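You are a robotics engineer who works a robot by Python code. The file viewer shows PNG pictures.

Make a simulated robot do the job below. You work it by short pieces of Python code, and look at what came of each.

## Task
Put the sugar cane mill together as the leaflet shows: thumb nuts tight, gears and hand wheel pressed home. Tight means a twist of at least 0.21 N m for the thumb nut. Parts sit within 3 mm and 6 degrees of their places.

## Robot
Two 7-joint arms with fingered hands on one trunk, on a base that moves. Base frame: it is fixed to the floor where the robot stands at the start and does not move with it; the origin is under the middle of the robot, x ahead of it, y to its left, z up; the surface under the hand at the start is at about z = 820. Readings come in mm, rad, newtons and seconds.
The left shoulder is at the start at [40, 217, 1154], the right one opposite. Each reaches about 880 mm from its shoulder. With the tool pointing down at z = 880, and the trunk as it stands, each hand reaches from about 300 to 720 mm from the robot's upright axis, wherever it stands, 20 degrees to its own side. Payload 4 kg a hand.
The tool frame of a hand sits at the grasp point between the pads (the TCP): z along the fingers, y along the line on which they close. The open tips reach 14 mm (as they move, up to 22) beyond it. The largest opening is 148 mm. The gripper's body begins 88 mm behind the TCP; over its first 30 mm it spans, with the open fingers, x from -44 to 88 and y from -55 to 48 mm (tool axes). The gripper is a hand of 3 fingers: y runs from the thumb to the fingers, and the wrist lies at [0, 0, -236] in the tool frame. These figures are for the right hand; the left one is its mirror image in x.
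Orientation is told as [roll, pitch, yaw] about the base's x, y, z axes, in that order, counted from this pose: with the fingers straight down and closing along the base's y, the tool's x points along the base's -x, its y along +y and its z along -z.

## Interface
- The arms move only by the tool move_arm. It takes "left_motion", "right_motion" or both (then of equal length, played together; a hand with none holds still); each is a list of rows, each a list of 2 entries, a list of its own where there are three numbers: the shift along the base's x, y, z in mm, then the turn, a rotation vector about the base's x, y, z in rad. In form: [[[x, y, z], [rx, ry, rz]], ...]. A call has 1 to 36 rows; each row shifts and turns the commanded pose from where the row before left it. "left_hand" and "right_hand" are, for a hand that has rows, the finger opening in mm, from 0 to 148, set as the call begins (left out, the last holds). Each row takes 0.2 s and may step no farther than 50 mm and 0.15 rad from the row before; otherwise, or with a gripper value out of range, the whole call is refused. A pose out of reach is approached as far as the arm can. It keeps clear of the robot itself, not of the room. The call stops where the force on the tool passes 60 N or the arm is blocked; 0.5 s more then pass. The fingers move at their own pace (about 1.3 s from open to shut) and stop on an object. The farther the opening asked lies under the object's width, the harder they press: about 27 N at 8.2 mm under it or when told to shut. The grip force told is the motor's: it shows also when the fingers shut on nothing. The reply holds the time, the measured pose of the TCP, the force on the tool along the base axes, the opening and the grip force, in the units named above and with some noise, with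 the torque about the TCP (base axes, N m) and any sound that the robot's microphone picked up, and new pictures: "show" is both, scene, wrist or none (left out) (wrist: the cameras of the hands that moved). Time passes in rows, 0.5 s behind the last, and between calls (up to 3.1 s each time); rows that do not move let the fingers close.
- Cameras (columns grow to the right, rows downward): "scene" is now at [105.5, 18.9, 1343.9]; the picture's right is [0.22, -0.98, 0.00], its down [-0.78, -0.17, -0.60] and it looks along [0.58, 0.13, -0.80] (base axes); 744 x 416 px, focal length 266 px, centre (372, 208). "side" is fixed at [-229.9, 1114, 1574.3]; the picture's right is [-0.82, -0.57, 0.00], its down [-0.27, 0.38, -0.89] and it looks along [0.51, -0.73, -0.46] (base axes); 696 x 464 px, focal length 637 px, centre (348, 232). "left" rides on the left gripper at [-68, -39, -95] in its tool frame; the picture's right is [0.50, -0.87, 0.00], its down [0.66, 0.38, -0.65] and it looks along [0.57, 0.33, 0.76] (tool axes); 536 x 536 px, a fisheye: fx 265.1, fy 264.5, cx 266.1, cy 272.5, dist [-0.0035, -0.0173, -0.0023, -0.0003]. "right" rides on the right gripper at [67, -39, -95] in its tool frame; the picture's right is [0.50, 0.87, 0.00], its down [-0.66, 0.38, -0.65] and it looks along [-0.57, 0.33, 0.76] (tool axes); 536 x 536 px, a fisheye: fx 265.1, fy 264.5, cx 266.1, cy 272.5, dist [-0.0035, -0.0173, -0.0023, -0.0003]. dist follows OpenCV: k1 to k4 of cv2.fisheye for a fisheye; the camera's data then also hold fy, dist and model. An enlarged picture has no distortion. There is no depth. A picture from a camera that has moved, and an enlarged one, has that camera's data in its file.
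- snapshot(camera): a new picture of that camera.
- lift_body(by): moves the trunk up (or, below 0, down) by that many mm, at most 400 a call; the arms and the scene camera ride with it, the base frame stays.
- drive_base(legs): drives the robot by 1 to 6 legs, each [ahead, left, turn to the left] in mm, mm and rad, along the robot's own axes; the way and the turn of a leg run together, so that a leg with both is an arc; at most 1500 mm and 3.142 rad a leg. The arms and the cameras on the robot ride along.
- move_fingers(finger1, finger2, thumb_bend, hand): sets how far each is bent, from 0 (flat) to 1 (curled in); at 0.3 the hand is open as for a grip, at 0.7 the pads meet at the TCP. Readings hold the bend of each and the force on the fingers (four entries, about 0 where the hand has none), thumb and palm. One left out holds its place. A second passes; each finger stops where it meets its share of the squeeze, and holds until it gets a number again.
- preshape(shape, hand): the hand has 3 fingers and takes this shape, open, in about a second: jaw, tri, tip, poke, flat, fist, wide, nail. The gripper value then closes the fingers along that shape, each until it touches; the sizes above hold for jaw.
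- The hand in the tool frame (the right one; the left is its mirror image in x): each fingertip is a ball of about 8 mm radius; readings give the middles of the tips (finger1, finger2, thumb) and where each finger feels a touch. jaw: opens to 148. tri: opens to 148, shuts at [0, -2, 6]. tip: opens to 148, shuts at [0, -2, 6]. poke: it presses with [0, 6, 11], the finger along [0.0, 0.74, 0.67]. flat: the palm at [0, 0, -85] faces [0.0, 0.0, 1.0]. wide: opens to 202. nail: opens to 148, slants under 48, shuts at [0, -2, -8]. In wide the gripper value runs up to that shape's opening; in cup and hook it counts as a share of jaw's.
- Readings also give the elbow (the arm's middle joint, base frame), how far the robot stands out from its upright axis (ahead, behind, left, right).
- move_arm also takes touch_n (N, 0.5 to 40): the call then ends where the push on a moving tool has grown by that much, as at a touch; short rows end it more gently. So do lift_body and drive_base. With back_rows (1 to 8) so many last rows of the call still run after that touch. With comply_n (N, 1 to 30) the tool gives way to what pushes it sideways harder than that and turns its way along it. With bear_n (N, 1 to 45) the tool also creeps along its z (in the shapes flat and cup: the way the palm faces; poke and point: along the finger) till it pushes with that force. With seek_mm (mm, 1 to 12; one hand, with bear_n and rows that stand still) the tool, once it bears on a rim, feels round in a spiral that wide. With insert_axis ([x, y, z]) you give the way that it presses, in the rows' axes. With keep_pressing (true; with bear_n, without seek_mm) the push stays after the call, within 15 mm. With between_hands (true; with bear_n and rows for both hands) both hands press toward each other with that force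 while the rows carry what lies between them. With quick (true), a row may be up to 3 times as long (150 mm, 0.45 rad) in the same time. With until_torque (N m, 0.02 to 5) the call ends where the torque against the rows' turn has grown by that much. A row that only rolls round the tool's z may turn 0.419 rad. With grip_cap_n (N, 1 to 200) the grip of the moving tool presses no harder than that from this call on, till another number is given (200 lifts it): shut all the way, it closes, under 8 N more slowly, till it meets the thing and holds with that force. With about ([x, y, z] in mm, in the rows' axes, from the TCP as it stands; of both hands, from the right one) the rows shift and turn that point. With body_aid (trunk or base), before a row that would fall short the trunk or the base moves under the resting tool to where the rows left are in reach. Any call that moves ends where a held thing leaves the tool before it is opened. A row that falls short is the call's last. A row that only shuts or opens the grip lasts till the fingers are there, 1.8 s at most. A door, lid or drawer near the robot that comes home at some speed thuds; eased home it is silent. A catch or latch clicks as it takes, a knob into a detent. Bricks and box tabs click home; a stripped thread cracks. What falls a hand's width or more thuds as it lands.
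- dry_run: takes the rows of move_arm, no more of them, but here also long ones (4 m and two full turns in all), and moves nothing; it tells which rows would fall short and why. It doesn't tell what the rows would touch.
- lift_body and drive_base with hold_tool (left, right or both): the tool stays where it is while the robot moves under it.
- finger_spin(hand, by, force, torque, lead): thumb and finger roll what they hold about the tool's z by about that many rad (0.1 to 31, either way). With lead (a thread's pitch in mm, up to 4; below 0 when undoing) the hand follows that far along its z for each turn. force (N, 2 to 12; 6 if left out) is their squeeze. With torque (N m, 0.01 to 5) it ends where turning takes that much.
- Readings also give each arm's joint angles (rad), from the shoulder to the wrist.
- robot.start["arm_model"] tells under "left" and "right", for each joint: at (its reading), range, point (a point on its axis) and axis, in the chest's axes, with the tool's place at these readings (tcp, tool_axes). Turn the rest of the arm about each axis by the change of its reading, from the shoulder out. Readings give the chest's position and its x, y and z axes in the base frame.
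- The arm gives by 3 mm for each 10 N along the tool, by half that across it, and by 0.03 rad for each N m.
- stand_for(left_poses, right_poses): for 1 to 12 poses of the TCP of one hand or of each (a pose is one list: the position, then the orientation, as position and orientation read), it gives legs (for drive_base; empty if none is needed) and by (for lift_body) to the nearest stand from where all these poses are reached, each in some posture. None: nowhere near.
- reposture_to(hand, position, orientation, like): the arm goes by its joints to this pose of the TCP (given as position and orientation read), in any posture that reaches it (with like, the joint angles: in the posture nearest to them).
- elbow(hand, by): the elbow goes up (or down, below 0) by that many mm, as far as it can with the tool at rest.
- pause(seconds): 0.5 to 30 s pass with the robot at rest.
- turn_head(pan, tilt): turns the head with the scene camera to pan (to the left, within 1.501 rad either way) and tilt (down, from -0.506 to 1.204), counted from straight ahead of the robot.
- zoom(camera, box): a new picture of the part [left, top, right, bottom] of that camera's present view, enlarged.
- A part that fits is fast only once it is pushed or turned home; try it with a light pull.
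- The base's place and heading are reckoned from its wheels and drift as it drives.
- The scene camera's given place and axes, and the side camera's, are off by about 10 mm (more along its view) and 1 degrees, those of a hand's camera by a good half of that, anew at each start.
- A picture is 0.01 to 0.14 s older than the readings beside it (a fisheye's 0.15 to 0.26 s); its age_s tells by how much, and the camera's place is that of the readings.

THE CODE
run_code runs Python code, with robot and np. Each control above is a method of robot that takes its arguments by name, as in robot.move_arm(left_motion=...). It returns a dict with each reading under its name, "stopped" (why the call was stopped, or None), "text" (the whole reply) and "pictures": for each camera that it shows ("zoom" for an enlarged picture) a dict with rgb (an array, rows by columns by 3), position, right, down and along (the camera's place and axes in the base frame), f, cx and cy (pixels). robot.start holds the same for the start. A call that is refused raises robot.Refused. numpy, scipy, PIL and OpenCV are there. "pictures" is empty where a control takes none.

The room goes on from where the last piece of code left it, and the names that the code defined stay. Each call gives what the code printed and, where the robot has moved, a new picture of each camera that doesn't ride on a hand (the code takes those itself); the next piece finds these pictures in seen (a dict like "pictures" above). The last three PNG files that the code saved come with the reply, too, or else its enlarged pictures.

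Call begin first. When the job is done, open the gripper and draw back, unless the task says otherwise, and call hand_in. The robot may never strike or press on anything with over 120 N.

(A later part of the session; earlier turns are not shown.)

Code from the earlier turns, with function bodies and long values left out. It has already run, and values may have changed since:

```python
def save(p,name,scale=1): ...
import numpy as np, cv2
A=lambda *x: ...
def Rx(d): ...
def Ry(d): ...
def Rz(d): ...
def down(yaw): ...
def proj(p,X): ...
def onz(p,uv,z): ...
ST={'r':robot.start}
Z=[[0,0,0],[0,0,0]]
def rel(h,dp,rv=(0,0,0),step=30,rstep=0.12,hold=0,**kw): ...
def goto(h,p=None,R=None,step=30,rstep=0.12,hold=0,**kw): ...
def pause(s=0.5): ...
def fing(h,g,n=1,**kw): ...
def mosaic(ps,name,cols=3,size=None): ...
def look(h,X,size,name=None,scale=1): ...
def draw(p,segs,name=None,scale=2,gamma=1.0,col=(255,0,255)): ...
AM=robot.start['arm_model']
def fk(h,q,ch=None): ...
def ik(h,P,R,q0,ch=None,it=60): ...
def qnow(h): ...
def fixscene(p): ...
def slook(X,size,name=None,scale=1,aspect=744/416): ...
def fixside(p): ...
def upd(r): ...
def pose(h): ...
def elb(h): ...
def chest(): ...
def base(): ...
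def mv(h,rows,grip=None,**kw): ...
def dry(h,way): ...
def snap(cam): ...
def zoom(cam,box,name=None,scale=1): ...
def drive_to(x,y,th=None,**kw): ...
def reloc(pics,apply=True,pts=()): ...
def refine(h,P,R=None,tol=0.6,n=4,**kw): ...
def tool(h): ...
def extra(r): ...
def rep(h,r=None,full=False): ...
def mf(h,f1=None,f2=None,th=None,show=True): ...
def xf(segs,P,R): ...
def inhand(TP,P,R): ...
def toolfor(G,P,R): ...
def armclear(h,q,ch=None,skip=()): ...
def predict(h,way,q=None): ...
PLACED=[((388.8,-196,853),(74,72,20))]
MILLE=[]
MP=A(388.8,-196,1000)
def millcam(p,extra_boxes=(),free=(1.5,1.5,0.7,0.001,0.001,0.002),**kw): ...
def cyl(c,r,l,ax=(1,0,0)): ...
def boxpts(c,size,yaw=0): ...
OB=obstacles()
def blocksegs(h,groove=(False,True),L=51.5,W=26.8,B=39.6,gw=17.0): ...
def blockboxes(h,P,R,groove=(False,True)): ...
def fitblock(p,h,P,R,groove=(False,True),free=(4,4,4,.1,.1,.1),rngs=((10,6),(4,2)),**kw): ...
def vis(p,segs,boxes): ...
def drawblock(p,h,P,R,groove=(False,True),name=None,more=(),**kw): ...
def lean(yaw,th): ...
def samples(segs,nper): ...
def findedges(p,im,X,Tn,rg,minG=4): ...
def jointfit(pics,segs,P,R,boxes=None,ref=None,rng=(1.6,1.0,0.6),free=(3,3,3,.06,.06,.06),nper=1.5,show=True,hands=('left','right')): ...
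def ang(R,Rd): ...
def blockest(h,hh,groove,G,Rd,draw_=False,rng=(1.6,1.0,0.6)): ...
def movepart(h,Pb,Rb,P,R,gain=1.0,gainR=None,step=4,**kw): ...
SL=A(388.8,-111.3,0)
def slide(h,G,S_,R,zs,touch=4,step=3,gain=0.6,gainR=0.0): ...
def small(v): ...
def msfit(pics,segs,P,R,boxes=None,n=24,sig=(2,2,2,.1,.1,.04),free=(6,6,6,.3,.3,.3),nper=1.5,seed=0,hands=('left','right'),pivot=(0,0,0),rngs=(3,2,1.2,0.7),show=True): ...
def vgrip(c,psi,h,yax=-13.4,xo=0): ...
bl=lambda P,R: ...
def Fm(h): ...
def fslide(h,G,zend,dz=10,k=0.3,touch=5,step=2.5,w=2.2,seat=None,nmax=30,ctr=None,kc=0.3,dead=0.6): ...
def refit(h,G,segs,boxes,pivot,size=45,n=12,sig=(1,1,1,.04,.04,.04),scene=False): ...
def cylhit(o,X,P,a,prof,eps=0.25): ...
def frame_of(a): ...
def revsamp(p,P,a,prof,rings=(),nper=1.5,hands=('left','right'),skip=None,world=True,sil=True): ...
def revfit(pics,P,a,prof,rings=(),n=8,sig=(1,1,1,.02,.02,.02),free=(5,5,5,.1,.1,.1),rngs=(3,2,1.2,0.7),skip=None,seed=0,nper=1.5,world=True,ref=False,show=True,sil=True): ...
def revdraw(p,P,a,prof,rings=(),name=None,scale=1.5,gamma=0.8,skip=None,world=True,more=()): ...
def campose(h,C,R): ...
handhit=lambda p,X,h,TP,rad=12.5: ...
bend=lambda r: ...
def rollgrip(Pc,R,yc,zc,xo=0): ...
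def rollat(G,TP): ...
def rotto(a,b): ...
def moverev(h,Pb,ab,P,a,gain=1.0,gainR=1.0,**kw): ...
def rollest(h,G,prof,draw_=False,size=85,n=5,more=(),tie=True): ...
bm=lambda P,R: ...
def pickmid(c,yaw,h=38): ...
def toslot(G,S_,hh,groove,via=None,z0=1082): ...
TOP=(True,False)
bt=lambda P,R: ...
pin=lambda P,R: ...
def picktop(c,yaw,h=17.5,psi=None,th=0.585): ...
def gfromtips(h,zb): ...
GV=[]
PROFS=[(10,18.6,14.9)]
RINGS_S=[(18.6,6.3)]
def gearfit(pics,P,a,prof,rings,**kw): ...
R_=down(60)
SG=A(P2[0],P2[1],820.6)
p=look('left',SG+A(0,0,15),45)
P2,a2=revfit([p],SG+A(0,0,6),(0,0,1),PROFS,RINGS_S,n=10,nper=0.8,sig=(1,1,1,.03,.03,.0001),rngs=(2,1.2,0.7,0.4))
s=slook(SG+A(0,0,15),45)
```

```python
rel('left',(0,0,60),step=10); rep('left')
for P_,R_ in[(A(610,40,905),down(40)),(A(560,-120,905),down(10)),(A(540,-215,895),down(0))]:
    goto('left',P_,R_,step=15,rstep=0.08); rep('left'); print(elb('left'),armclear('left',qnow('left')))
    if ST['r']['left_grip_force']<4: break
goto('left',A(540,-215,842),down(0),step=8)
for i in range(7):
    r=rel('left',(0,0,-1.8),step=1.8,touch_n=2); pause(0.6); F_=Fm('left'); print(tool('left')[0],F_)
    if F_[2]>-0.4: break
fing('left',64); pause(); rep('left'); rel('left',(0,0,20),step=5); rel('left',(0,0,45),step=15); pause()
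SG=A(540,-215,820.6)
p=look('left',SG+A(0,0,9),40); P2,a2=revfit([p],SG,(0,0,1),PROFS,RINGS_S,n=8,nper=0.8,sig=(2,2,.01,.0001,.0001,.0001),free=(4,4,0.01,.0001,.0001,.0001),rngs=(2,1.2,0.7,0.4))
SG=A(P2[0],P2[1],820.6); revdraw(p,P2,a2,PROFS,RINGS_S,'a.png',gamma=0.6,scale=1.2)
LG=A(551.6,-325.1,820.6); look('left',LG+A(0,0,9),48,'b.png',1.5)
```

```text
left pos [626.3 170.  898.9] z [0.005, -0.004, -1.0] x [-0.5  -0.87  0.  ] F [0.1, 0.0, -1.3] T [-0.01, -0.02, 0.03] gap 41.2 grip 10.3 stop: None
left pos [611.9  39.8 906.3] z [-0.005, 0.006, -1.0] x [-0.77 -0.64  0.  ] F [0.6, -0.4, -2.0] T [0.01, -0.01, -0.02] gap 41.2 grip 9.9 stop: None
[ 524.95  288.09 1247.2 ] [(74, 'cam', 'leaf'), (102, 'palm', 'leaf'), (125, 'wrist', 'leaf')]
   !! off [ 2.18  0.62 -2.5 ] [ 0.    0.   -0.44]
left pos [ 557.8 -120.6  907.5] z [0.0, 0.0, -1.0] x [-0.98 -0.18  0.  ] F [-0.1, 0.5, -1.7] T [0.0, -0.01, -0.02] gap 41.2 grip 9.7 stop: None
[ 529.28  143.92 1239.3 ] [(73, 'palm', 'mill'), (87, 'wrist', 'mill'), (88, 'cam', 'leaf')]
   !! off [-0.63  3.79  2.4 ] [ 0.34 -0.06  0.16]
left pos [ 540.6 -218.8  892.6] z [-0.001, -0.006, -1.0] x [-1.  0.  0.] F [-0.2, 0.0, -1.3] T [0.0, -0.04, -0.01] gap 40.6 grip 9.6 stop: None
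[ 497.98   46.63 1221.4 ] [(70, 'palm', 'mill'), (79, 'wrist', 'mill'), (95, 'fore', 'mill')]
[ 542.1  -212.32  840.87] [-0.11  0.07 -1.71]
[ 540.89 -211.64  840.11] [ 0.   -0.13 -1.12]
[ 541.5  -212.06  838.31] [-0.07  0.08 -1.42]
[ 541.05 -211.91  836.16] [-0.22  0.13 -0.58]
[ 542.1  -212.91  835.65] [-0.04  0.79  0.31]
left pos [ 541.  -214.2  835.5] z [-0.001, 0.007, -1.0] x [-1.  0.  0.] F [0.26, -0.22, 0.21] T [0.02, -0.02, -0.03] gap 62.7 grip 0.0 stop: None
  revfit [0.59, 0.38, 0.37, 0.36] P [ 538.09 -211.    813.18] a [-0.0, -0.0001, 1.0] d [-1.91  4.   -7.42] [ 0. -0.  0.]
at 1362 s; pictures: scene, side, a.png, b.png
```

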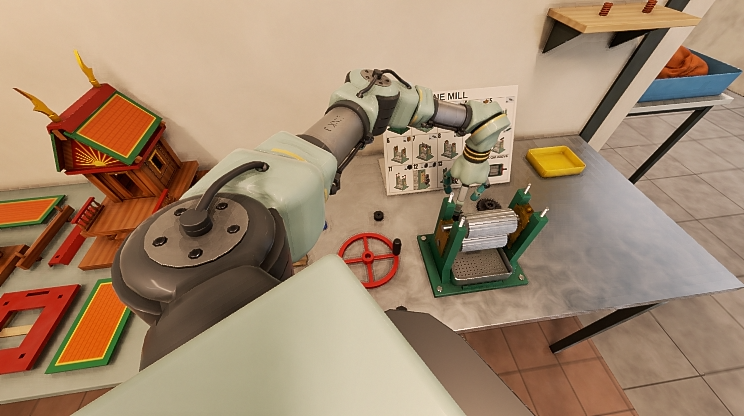

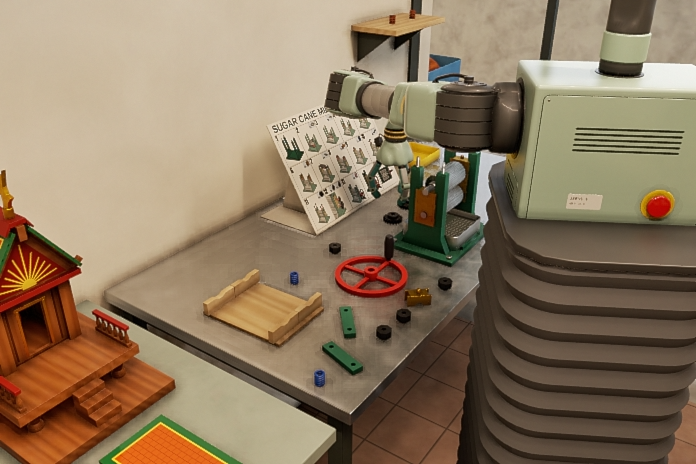

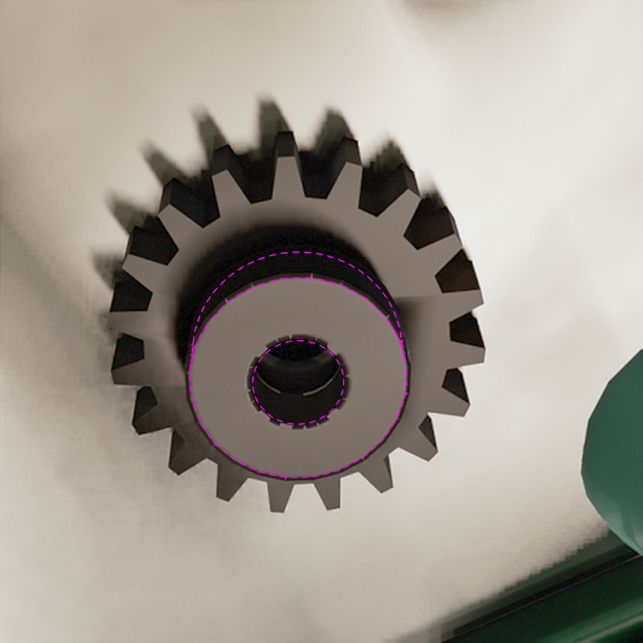

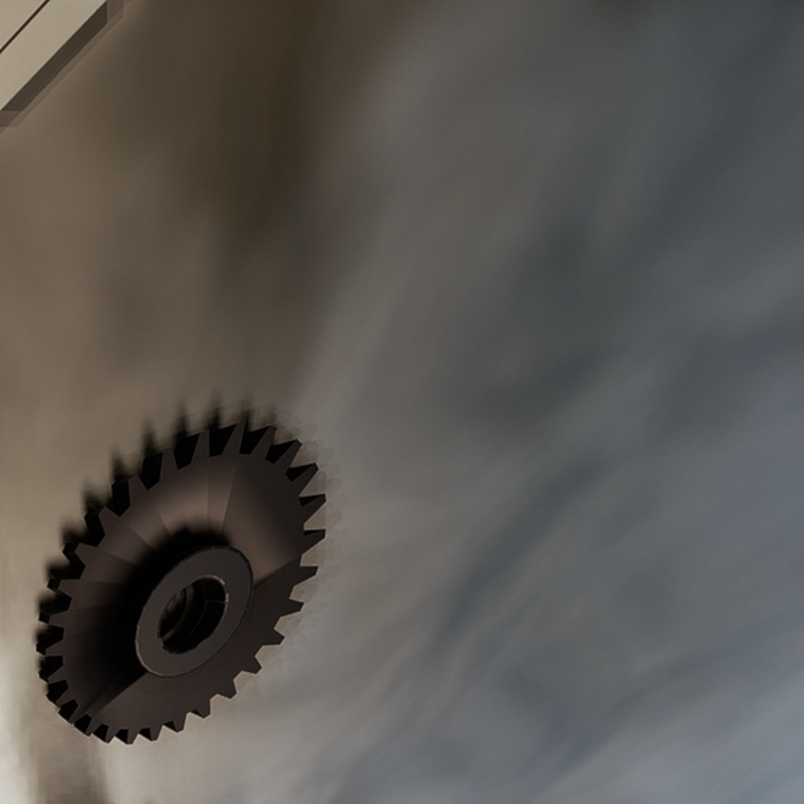

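```python
s=open('lib13.py').read()
s=s.replace("((proj(p,Xs@Rp.T+Pp)-tg)*nn).sum(1)*k/(0.25*rg) for p,Xs,tg,nn,k in M]","rob(((proj(p,Xs@Rp.T+Pp)-tg)*nn).sum(1)*k/(0.25*rg)) for p,Xs,tg,nn,k in M]").replace("loss='cauchy',","")
s="def rob(r): return np.sign(r)*np.sqrt(np.log1p(r*r))\n"+s[:s.index("PROFB=")].replace("CYLS={}\n","")
open('lib13b.py','w').write(s); exec(s)
s=open('lib11.py').read()
s=s.replace("((proj(p,Xs@Rp.T+Pp)-tg)*nn).sum(1)*k/(0.25*rg) for p,Xs,tg,nn,k in M]","rob(((proj(p,Xs@Rp.T+Pp)-tg)*nn).sum(1)*k/(0.25*rg)) for p,Xs,tg,nn,k in M]").replace("loss='cauchy',","").replace("round(s,2)","round(float(s),2)")
open('lib11b.py','w').write(s); exec(s)
FLAT=dict(nper=0.8,sig=(2,2,.001,1e-5,1e-5,1e-5),free=(4,4,0.01,1e-4,1e-4,1e-4),rngs=(2,1.2,0.7,0.4))
P2,a2=revfit([p],A(541,-213,820.4),(0,0,1),PROFS,RINGS_S,n=8,**FLAT); SG=A(P2[0],P2[1],820.6)
C0,Rc0=chest(); bx,by,bt_=base(); off=Rz(-np.degrees(bt_))@(C0-A(bx,by,0)); print(off)
def chfor(x,y,th,z): return A(x,y,0)+Rz(th)@A(off[0],off[1],z),Rz(th)
TG={'top1':(A(282,97,844),down(135)),'nutA':(A(268,16,840),down(90)),'nutB':(A(275,172,840),down(90)),'nutC':(A(278,245,840),down(90)),'nutD':(A(564,20,840),down(30)),
    'spr1':(A(557,186,846),down(0)),'spr2':(A(297,425,846),down(90)),'bar1':(A(315,347,835),down(90)),'slotL':(A(389,-118,1007),down(180)),'sprR':(A(389,-270,1034),down(0)),'stRB':(A(421.5,-281,1075),down(0)),'stLF':(A(356,-111,1075),down(90))}
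rg=A(AM['left']['range']); q0=A(1.4,1.2,-1.7,1.7,-2.1,1.6,0.3)
for st in[(-60,-127,0,1274),(-90,-110,0,1274),(-150,-60,-25,1274),(-110,-110,-10,1300)]:
    ch=chfor(*st); o=[]
    for k,(P_,R_) in TG.items():
        q,e=ik('left',P_,R_,q0,ch,it=100); o.append('%s:%s'%(k,('%.2f/q4 %.1f/e%d'%(np.minimum(q-rg[:,0],rg[:,1]-q).min(),q[3],fk('left',q,ch)[2][3][2])) if e<3e-3 else 'X'))
    print(st,o)
```

```text
revfit [0.37, 0.37, 0.37, 0.35] P [ 540.66 -213.05  820.4 ] a [0.0, 0.0, 1.0] d [-0.34 -0.05 -0.  ] [-0.  0.  0.]
[   6.65   -2.27 1275.3 ]
(-60, -127, 0, 1274) ['top1:0.27/q4 2.2/e1157', 'nutA:0.23/q4 2.2/e1147', 'nutB:0.35/q4 2.2/e1191', 'nutC:0.45/q4 2.1/e1210', 'nutD:0.62/q4 0.8/e1176', 'spr1:0.74/q4 0.8/e1189', 'spr2:0.80/q4 1.6/e1235', 'bar1:0.74/q4 1.7/e1220', 'slotL:0.45/q4 1.8/e1218', 'sprR:0.25/q4 1.4/e1304', 'stRB:0.20/q4 1.2/e1328', 'stLF:0.59/q4 1.9/e1297']
(-90, -110, 0, 1274) ['top1:0.32/q4 2.1/e1155', 'nutA:0.30/q4 2.1/e1150', 'nutB:0.41/q4 2.1/e1186', 'nutC:0.51/q4 2.0/e1203', 'nutD:X', 'spr1:0.44/q4 0.5/e1176', 'spr2:0.82/q4 1.5/e1227', 'bar1:0.74/q4 1.7/e1212', 'slotL:0.47/q4 1.6/e1223', 'sprR:0.18/q4 1.2/e1301', 'stRB:0.09/q4 0.9/e1322', 'stLF:0.65/q4 1.8/e1300']
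(-150, -60, -25, 1274) ['top1:0.34/q4 2.2/e1188', 'nutA:0.31/q4 2.2/e1169', 'nutB:0.34/q4 2.2/e1222', 'nutC:0.42/q4 2.1/e1248', 'nutD:0.67/q4 0.7/e1178', 'spr1:0.79/q4 0.8/e1196', 'spr2:0.63/q4 1.7/e1278', 'bar1:0.72/q4 1.8/e1263', 'slotL:0.51/q4 1.7/e1229', 'sprR:0.60/q4 1.2/e1297', 'stRB:0.53/q4 1.0/e1319', 'stLF:0.67/q4 1.8/e1295']
(-110, -110, -10, 1300) ['top1:0.31/q4 2.1/e1183', 'nutA:0.26/q4 2.1/e1170', 'nutB:0.40/q4 2.1/e1216', 'nutC:0.53/q4 2.0/e1237', 'nutD:0.42/q4 0.5/e1180', 'spr1:0.54/q4 0.6/e1193', 'spr2:0.75/q4 1.5/e1264', 'bar1:0.80/q4 1.6/e1248', 'slotL:0.46/q4 1.7/e1234', 'sprR:0.40/q4 1.3/e1311', 'stRB:0.33/q4 1.1/e1333', 'stLF:0.65/q4 1.9/e1307']
at 1362 s; pictures: none, as the robot has not moved
```

```python
goto('left',A(540,-200,1120),down(0)); goto('left',A(470,60,1150),down(50)); print(elb('left'),qnow('left'))
r=upd(robot.turn_head(pan=-0.9,tilt=0.75)); save(r['pictures']['scene'],'a.png',1.5)
r=upd(robot.turn_head(pan=0.0,tilt=0.8)); save(r['pictures']['scene'],'b.png',1.5)
print(r['text']); print(pose('right')[0],elb('right'))
```

```text
!! off [-1.08  2.98 -2.6 ] [ 0.46 -0.06 -0.3 ]
[ 516.42  323.91 1309.5 ] [ 2.12  1.45 -1.75  2.24 -2.13  2.29  0.33]
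t: 1370.8
left_position: [471.4, 57.7, 1146.7]
left_orientation: [0.0, -0.008, 0.863]
left_force: [0.3, -0.4, 0.3]
left_torque: [0.02, -0.03, 0.02]
left_finger_gap: 63.8
left_grip_force: 0.0
left_shape: jaw
left_bend: [0.53, 0.53, 0.53]
left_finger forces: [0.0, 0.1, 0.1, 0.0, 0.0, 0.0]
left_fingertips: [[-34.3, 20.3, 6.6], [35.5, 19.5, 5.8], [-0.1, -39.7, 5.6]]
left_joint angles: [2.121, 1.452, -1.752, 2.236, -2.135, 2.297, 0.325]
left_elbow: [519.8, 324.5, 1309.6]
right_position: [-223.0, -408.5, 1289.1]
right_orientation: [-0.002, 0.001, -1.055]
right_force: [-0.1, -0.3, -0.6]
right_torque: [-0.02, -0.01, -0.01]
right_finger_gap: 147.9
right_grip_force: 0.1
right_shape: jaw
right_bend: [0.3, 0.3, 0.3]
right_finger forces: [0.0, 0.0, 0.0, 0.0, 0.1, 0.0]
right_fingertips: [[70.6, 41.7, 6.5], [-71.2, 40.9, 6.3], [-0.2, -81.6, 6.6]]
right_joint angles: [2.583, 1.154, -2.084, 1.723, -2.126, 2.515, 1.117]
right_elbow: [-433.8, -255.3, 1417.5]
trunk travel left (down, up): [-446.0, 59.0]
robot x, y, heading: [-32.3, 136.0, -1.056]
stands out: [462.0, 276.0, 645.0, 613.0]
chest position: [-32.2, 129.9, 1274.6]
chest axes: [[0.4896, -0.872, -0.0028], [0.872, 0.4896, 0.0], [0.0014, -0.0025, 1.0]]
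head pan, tilt: [0.0, 0.798]
stops so far: 1
[-220.23 -411.31 1289.1 ] [-432.43 -260.06 1417.5 ]
at 1371 s; pictures: scene, side, a.png, b.png
```

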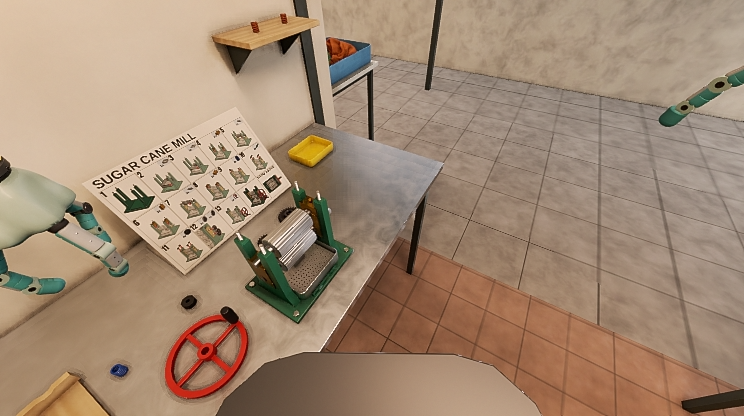

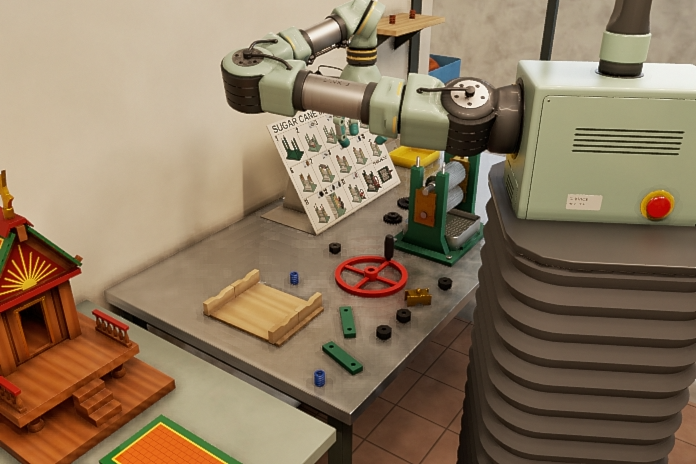

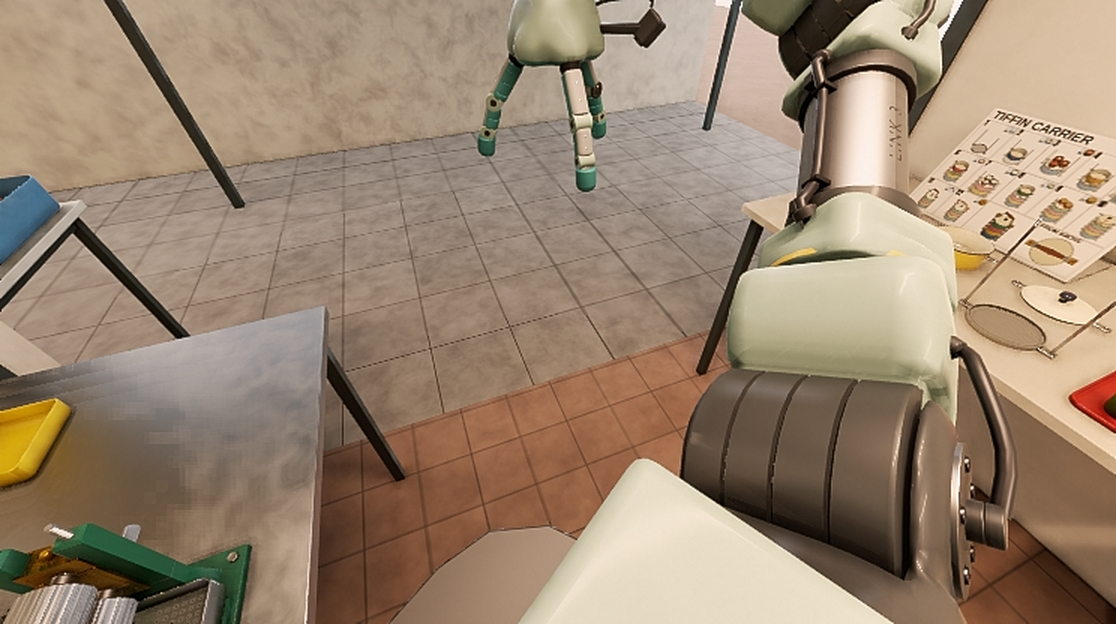

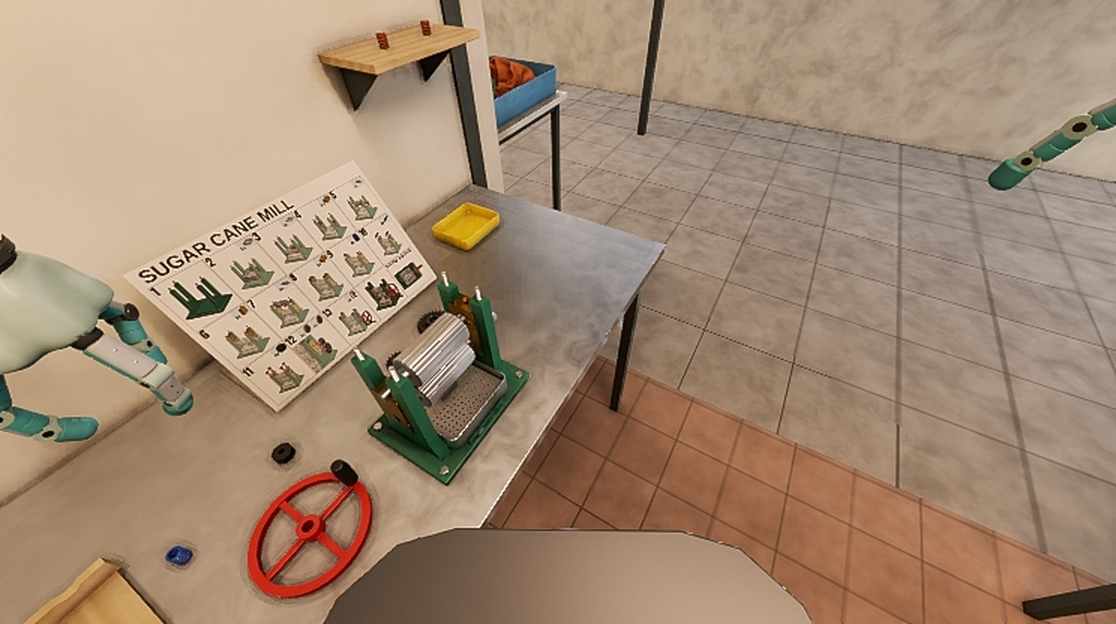

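```python
r=drive_to(-130,120)
if not r['stopped']: r=drive_to(-130,120,-25)
if not r['stopped']: r=drive_to(-150,-60,-25)
r=upd(robot.turn_head(pan=0.42,tilt=0.66)); pause()
def relocS():
    s=fixscene(snap('scene')); uv=proj(s,[(650,-20,825),(650,-443,825),(800,-20,1085),(800,-443,1085)])
    box=np.clip([uv[:,0].min()-12,uv[:,1].min()-12,uv[:,0].max()+12,uv[:,1].max()+12],0,[744,416,744,416])
    p=fixscene(zoom('scene',box)); reloc([p]); return p
p=relocS(); p=relocS(); print(base())
s=slook(A(389,-196,980),110); q=millcam(s); print(q['position']-s['position'])
draw(s,vis(s,xf(MILLE,MP,Rz(0.1)),[]),'a.png',2);
```

```text
base -134.0 118.1 -60.21 None
base -129.5 120.3 -24.4 None
base -148.4 -61.1 -24.62 None
reloc [575] d [-1.67 -1.08] yaw -0.164 resid [0.   0.   0.05]
reloc [567] d [0.18 0.27] yaw -0.039 resid [0.   0.   0.06]
(np.float64(-149.35868199358222), np.float64(-59.46878367441793), np.float64(-0.4333226661088316))
  edgefit d [-1.57  1.47  2.35] [ 0.04 -0.01 -0.07] n 238 of 260 inl 157 med 0.45
[ 1.5  -1.71 -2.35]
at 1380 s; pictures: scene, side, a.png
```

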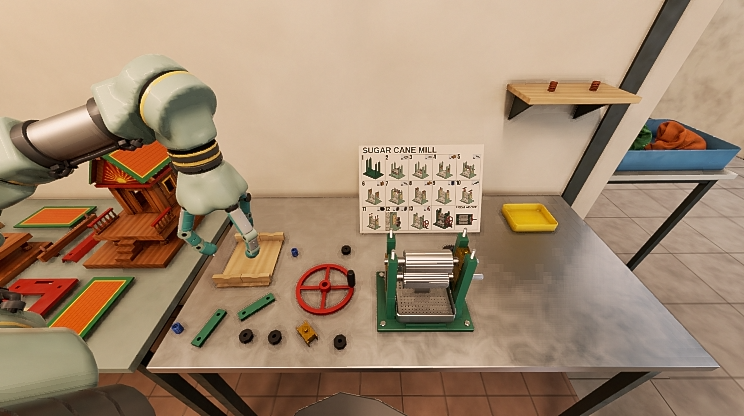

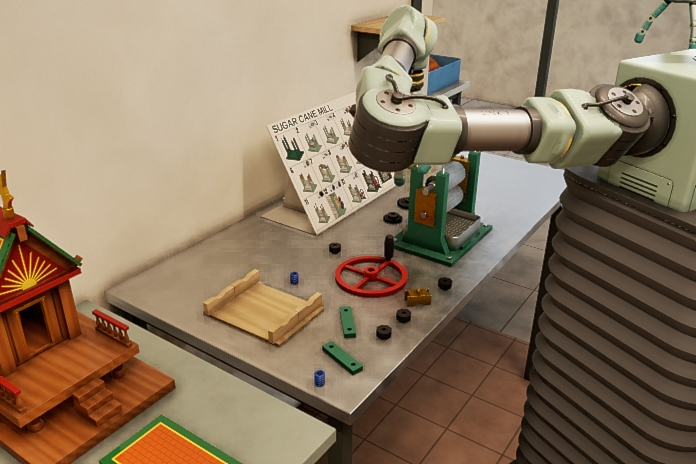

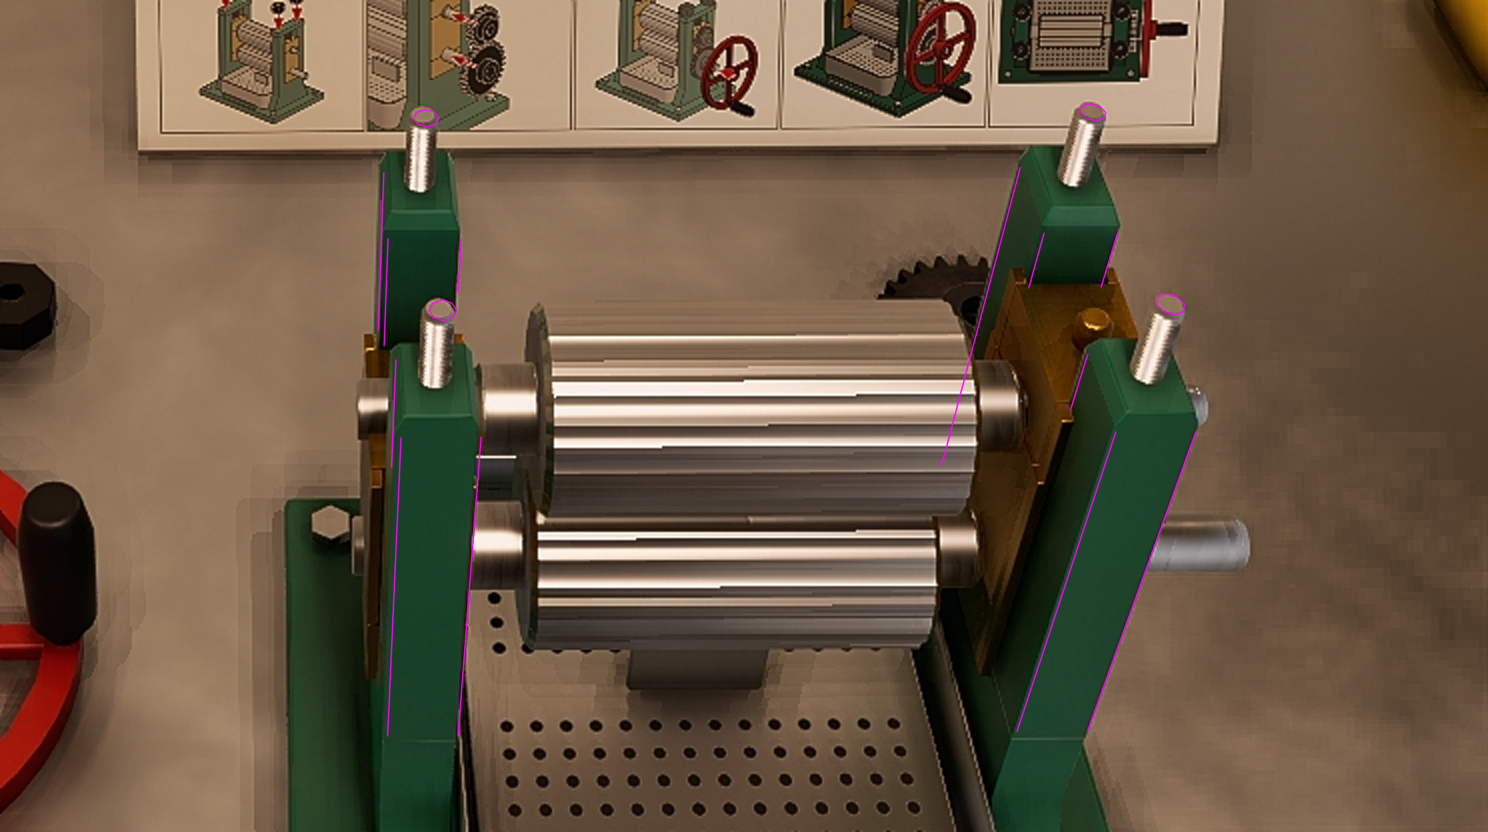

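```python
print(pose('left')[0],elb('left'),qnow('left'))
T1=A(282,97,820.6)
Pg,Rg=vgrip(T1,135,18,yax=-13.0)
way=[(Pg+A(0,0,200),Rg),(Pg+A(0,0,55),Rg),(Pg,Rg),(Pg+A(0,0,260),Rg),(A(389,-118,1105),down(180)),(A(389,-118,1007),down(180))]
predict('left',way); dry('left',way)
goto('left',Pg+A(0,0,200),Rg); print(elb('left')); goto('left',Pg+A(0,0,60),Rg); mf('left',0.61,0.61,0.49); pause(); print(elb('left'),armclear('left',qnow('left')))
pics=[look('left',T1+A(0,0,14),50),slook(T1+A(0,0,14),50)]
Pb,Rb=msfit(pics,blocksegs(24.5,TOP),T1,Rz(135),boxes=bt,n=30,sig=(3,3,0.1,.001,.001,.1),free=(8,8,0.5,.002,.002,.3))
print(Pb,ang(Rb,np.eye(3)))
drawblock(pics[0],24.5,Pb,Rb,TOP,'a.png',gamma=0.7,scale=1.3,more=pin(Pb,Rb)); drawblock(pics[1],24.5,Pb,Rb,TOP,'b.png',scale=1.3,more=pin(Pb,Rb));
```

```text
[ 302.33  172.4  1147.2 ] [ 190.34  417.67 1309.  ] [ 2.12  1.45 -1.75  2.24 -2.13  2.29  0.33]
   -> [ 273.   88. 1045.] q [ 1.74  1.26 -1.75  2.41 -2.13  1.84  1.79] elb [ 246.  366. 1294.] err 0.000 (196, 'palm', 'mill')
   -> [273.  88. 900.] q [ 1.37  1.19 -1.9   2.29 -2.41  1.48  1.98] elb [ 259.  348. 1235.] err 0.000 (153, 'palm', 'mill')
   -> [273.  88. 845.] q [ 1.25  1.13 -1.93  2.19 -2.48  1.35  2.04] elb [ 264.  336. 1209.] err 0.000 (107, 'cam', 'table')
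   -> [ 273.   88. 1105.] q [ 1.9   1.25 -1.69  2.39 -2.02  1.99  1.7 ] elb [ 244.  365. 1319.] err 0.000 (133, 'cam', 'table')
   -> [ 389. -118. 1105.] q [ 1.74  0.62 -1.62  1.68 -2.07  1.96  2.42] elb [ 338.  156. 1327.] err 0.000 (130, 'palm', 'mill')
   -> [ 389. -118. 1007.] q [ 1.54  0.62 -1.64  1.69 -2.16  1.8   2.52] elb [ 341.  156. 1266.] err 0.000 (37, 'palm', 'mill')
dry: every row is in reach
[ 248.31  369.5  1292.4 ]
  fingers [[-21.2, 12.0, 6.1], [23.2, 12.4, 6.5], [-0.1, -47.8, 6.0]] [0.61, 0.61, 0.49] [0.1, 0.0, 0.0, 0.1, 0.0, 0.1] None grip 0.1
[ 257.62  350.95 1234.4 ] [(153, 'palm', 'mill'), (160, 'wrist', 'mill'), (166, 'palm', 'crank')]
  msfit [0.15, 0.15, 0.15, 0.15, 0.15] d [2.   0.76 0.17] [  0.02   0.01 -10.77]
[284.    97.76 820.77] [  0.02  -0.02 124.23]
at 1386 s; pictures: scene, side, a.png, b.png
```

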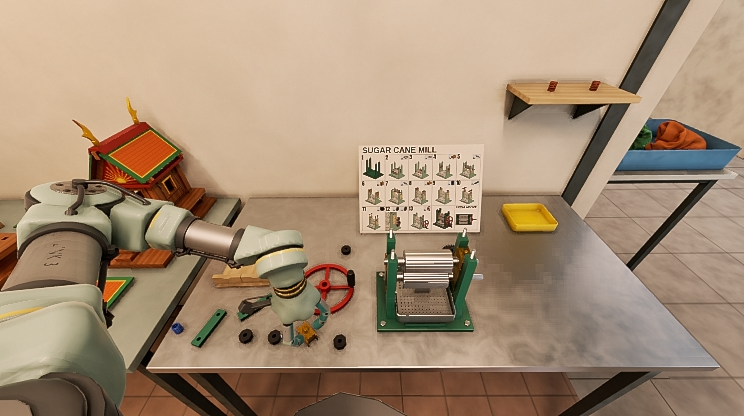

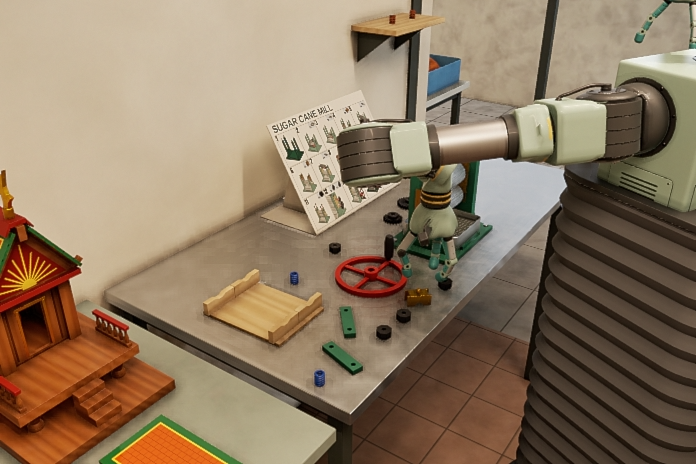

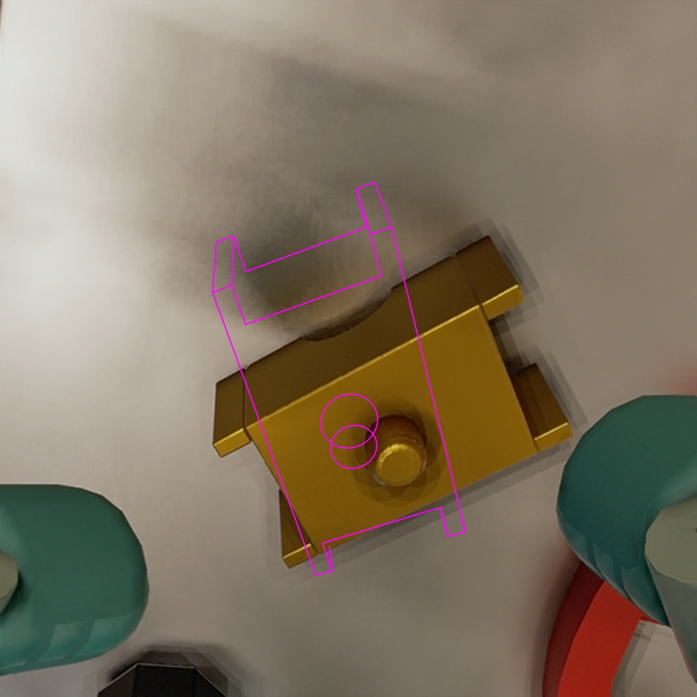

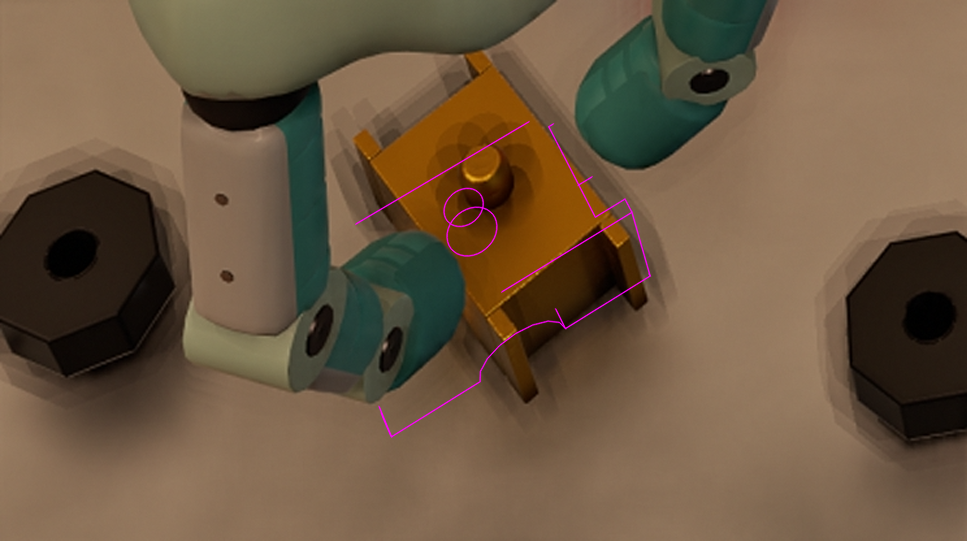

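```python
c=onz(pics[0],(398/1.3,465/1.3),854); print(c)
Pb,Rb=msfit(pics,blocksegs(24.5,TOP),A(c[0],c[1],820.6),Rz(37),boxes=bt,n=20,sig=(1.5,1.5,0.1,.001,.001,.1),free=(8,8,0.5,.002,.002,.3))
yT1=ang(Rb,np.eye(3))[2]; print(Pb,yT1); T1=A(Pb[0],Pb[1],820.6)
Pg,Rg=vgrip(T1,yT1,18,yax=-12.6)
goto('left',Pg+A(0,0,55),Rg,rstep=0.13); pause()
pics=[look('left',T1+A(0,0,14),45)]
Pb,Rb=msfit(pics,blocksegs(24.5,TOP),T1,Rz(yT1),boxes=bt,n=8,sig=(1,1,0.1,.001,.001,.02),free=(4,4,0.5,.002,.002,.1))
yT1=ang(Rb,np.eye(3))[2]; print(Pb,yT1); T1=A(Pb[0],Pb[1],820.6)
drawblock(pics[0],24.5,Pb,Rb,TOP,'b.png',gamma=0.7,scale=1.2,more=pin(Pb,Rb))
def picktop(c,yaw,h=17.5,th=0.595):
    Pg,Rg=vgrip(c,yaw,h,yax=-12.0)
    goto('left',Pg+A(0,0,28),Rg,step=15); refine('left',Pg+A(0,0,26),Rg,n=2)
    r=goto('left',Pg,Rg,step=5,touch_n=2.5); refine('left',Pg,Rg); print(inhand(tool('left'),c,Rz(yaw))[0])
    if r['stopped']: return
    mf('left',0.645,0.645,0.535)
    mf('left',th=0.585); pause()
    if ST['r']['left_grip_force']<7: mf('left',th=0.6); pause()
    rep('left',full=True); zb=tool('left')[0][2]-c[2]
    r=rel('left',(0,0,8),step=3); pause(1); rep('left',full=True)
    G0=gfromtips('left',zb)
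    Pb,Rb,G,pics=refit('left',G0,blocksegs(24.5,TOP),bt,(0,0,h),size=45,n=20,sig=(1,1,1,.04,.04,.02))
    print(Pb,ang(Rb,Rz(yaw)),G0[0],G[0])
    drawblock(pics[0],24.5,Pb,Rb,TOP,'a.png',gamma=0.7,scale=1.3,more=pin(Pb,Rb))
    return G
G=picktop(T1,yT1)
```

```text
[291.62  96.57 854.  ]
  msfit [0.67, 0.67, 0.67, 0.67, 0.67] d [ 0.41 -0.32 -0.39] [-0.12  0.06  6.64]
[292.03  96.25 820.21] 43.64175593442858
   !! off [ 1.14 -2.82  0.7 ] [ 0.24 -0.33  0.  ]
  msfit [0.71, 0.7, 0.7, 0.7, 0.7] d [0.43 0.5  0.6 ] [-0.13 -0.29 -0.09]
[292.46  96.75 821.2 ] 43.55189882704107
   refine 1 [-1.1  -0.21 -0.03] [ 0.03  0.14 -0.09]
   refine 3 [0.64 0.24 0.48] [-0.15  0.02 -0.12]
[ -0.59 -12.3   23.  ]
  fingers [[-17.1, 10.6, 7.0], [17.9, 10.1, 5.6], [0.2, -40.1, 5.7]] [0.64, 0.64, 0.53] [0.0, 0.0, 0.0, 0.0, 0.1, 0.0] None grip 0.1
  fingers [[-17.1, 10.6, 7.0], [16.0, 9.9, 7.1], [-0.6, -29.0, 6.2]] [0.64, 0.64, 0.58] [2.2, 1.8, 0.1, 0.0, 3.3, 0.0] [[-16.9, 5.4, 7.2], [16.5, 4.0, 7.2], [0.5, -23.0, 6.1]] grip 3.7
  fingers [[-16.1, 8.3, 5.8], [16.5, 8.5, 4.8], [-0.5, -30.6, 5.7]] [0.65, 0.65, 0.58] [3.0, 3.3, 0.0, 0.0, 6.3, 0.0] [[-15.4, 1.8, 5.9], [16.2, 1.2, 5.2], [-0.3, -25.4, 5.3]] grip 6.1
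left pos [283.9 106.2 843.9] z [0.001, -0.0, -1.0] x [-0.72 -0.69 -0.  ] F [-0.01, 0.24, -0.19] T [0.04, 0.03, -0.01] gap 27.4 grip 5.9 stop: None
   tips [[-16.1, 8.3, 5.8], [16.5, 8.5, 4.8], [-0.5, -30.6, 5.7]] ff [3.1, 3.5, 6.6, 0.0] bend [0.65, 0.65, 0.57] touch [[-16.6, 1.3, 5.9], [16.6, 1.9, 4.9], [-0.5, -26.0, 6.3]] 
   q [1.449, 1.141, -2.183, 2.173, -2.414, 1.21, 0.487] elb [ 268.  339. 1235.]
left pos [284.  105.8 853.2] z [-0.001, 0.004, -1.0] x [-0.72 -0.69 -0.  ] F [0.02, -0.07, -2.03] T [0.02, 0.03, -0.01] gap 27.4 grip 6.4 stop: None
   tips [[-16.1, 8.3, 5.8], [16.5, 8.5, 4.8], [-0.5, -30.6, 5.7]] ff [3.1, 3.6, 6.6, 0.0] bend [0.65, 0.65, 0.57] touch [[-15.4, 2.7, 5.7], [15.6, 2.0, 5.1], [0.4, -26.2, 6.0]] 
   q [1.471, 1.155, -2.18, 2.194, -2.403, 1.234, 0.471] elb [ 267.  343. 1243.]
  msfit [0.61, 0.61, 0.6, 0.55, 0.55] d [ 1.49 -0.34  1.41] [-0.24 -3.23 -0.01]
[293.89  98.17 831.3 ] [-0.12 -3.21  0.05] [  0.   -11.1   23.44] [ -1.51 -13.11  22.  ]
at 1406 s; pictures: scene, side, b.png, a.png
```

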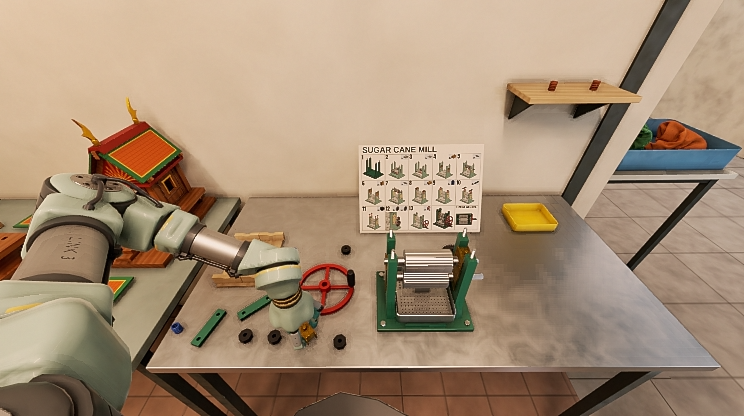

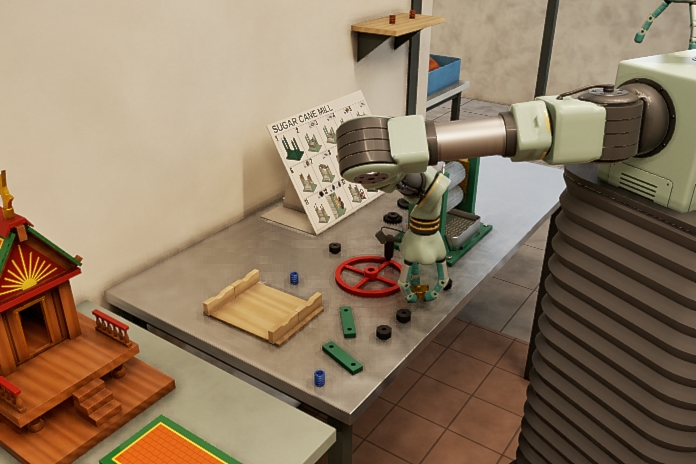

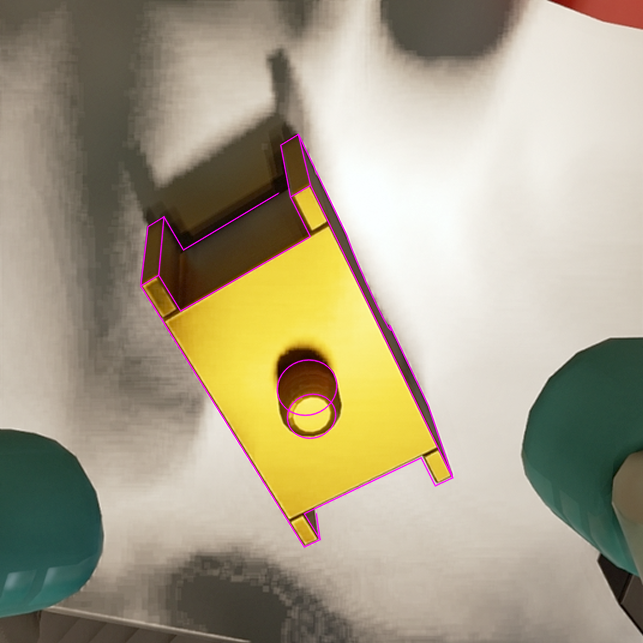

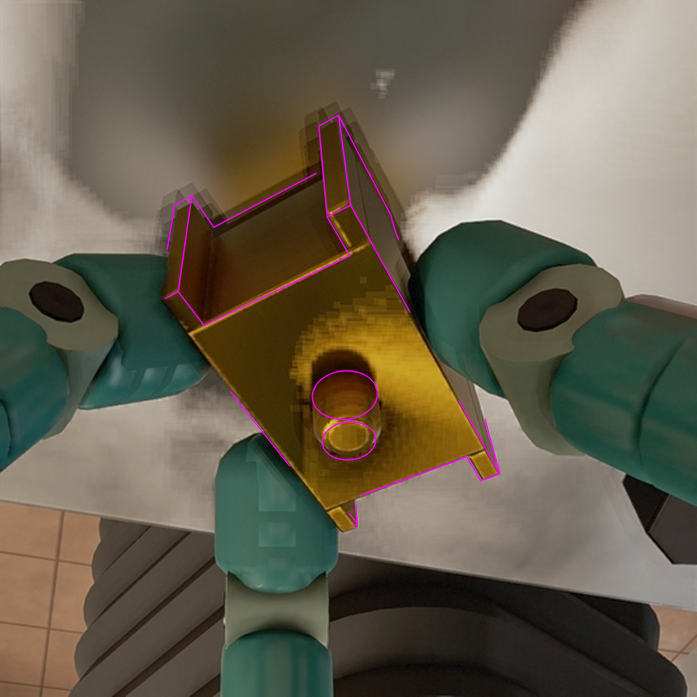

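```python
mv('left',[Z],grip_cap_n=200); mf('left',th=0.602); pause(1); rep('left',full=True)
G0=gfromtips('left',23.2)
Pb,Rb,G,pics=refit('left',G0,blocksegs(24.5,TOP),bt,(0,0,17),size=45,n=20,sig=(1,1,1,.04,.04,.02)); print(ang(Rb,Rz(yT1)),G0[0],G[0])
def toslot(G,S_,hh,groove,Rd,z0=1082):
    Pt,Rt=toolfor(G,S_+A(0,0,z0),Rd)
    goto('left',Pt,Rt,step=18,rstep=0.09); pause(); rep('left'); print(elb('left'),armclear('left',qnow('left')))
    Pb,Rb,G2,pics=refit('left',G,blocksegs(hh,groove),lambda P,R:blockboxes(hh,P,R,groove),(0,0,hh*0.6),size=55,n=9,scene=False); print(Pb,ang(Rb,Rd),G[0],G2[0])
    G=G2
    movepart('left',Pb,Rb,S_+A(0,0,1064),Rd,step=5,touch_n=4)
    Pb,Rb,G,out=blockest('left',hh,groove,G,Rd,False,rng=(2.5,1.6,1.0,0.6))
    movepart('left',Pb,Rb,S_+A(0,0,1041),Rd,gain=0.8,step=4,touch_n=3)
    Pb,Rb,G,out=blockest('left',hh,groove,G,Rd,True,rng=(2.5,1.6,1.0,0.6)); rep('left')
    return Pb,Rb,G
if ST['r']['left_grip_force']>6:
    rel('left',(0,0,150),step=15); goto('left',A(300,60,1110),down(115),step=18,rstep=0.09); rep('left')
    Pb,Rb,G=toslot(G,SL,24.5,TOP,Rz(180.1)); print(G[0])
```

```text
fingers [[-17.9, 11.8, 8.1], [22.4, 13.5, 8.3], [0.7, -26.8, 5.6]] [0.62, 0.6, 0.59] [1.4, 1.1, 0.1, 0.0, 2.0, 0.0] [[-17.8, 6.1, 8.7], [21.9, 5.2, 8.2], [-0.1, -21.1, 8.6]] grip 1.9
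left pos [283.  104.7 854. ] z [0.001, -0.0, -1.0] x [-0.72 -0.69 -0.  ] F [-0.88, 0.66, 1.65] T [0.01, 0.0, 0.0] gap 27.1 grip 2.0 stop: None
   tips [[-13.7, 9.4, 4.4], [12.7, 8.8, 3.9], [0.2, -30.3, 7.5]] ff [0.4, 1.7, 1.0, 0.0] bend [0.66, 0.66, 0.61] touch [[-13.8, 4.1, 9.0], [14.4, 3.6, 9.0], [0.3, -22.8, 9.3]] 
   q [1.473, 1.155, -2.178, 2.192, -2.402, 1.232, 0.469] elb [ 265.  340. 1240.]
  msfit [0.57, 0.57, 0.57, 0.56, 0.56] d [-0.89  0.81 -8.8 ] [10.5  -6.52 -2.58]
[10.53 -6.61 -2.51] [  0.  -10.6  23.2] [-3.44 -8.56 31.6 ]
at 1409 s; pictures: scene, side, 2410_zoom.png
```

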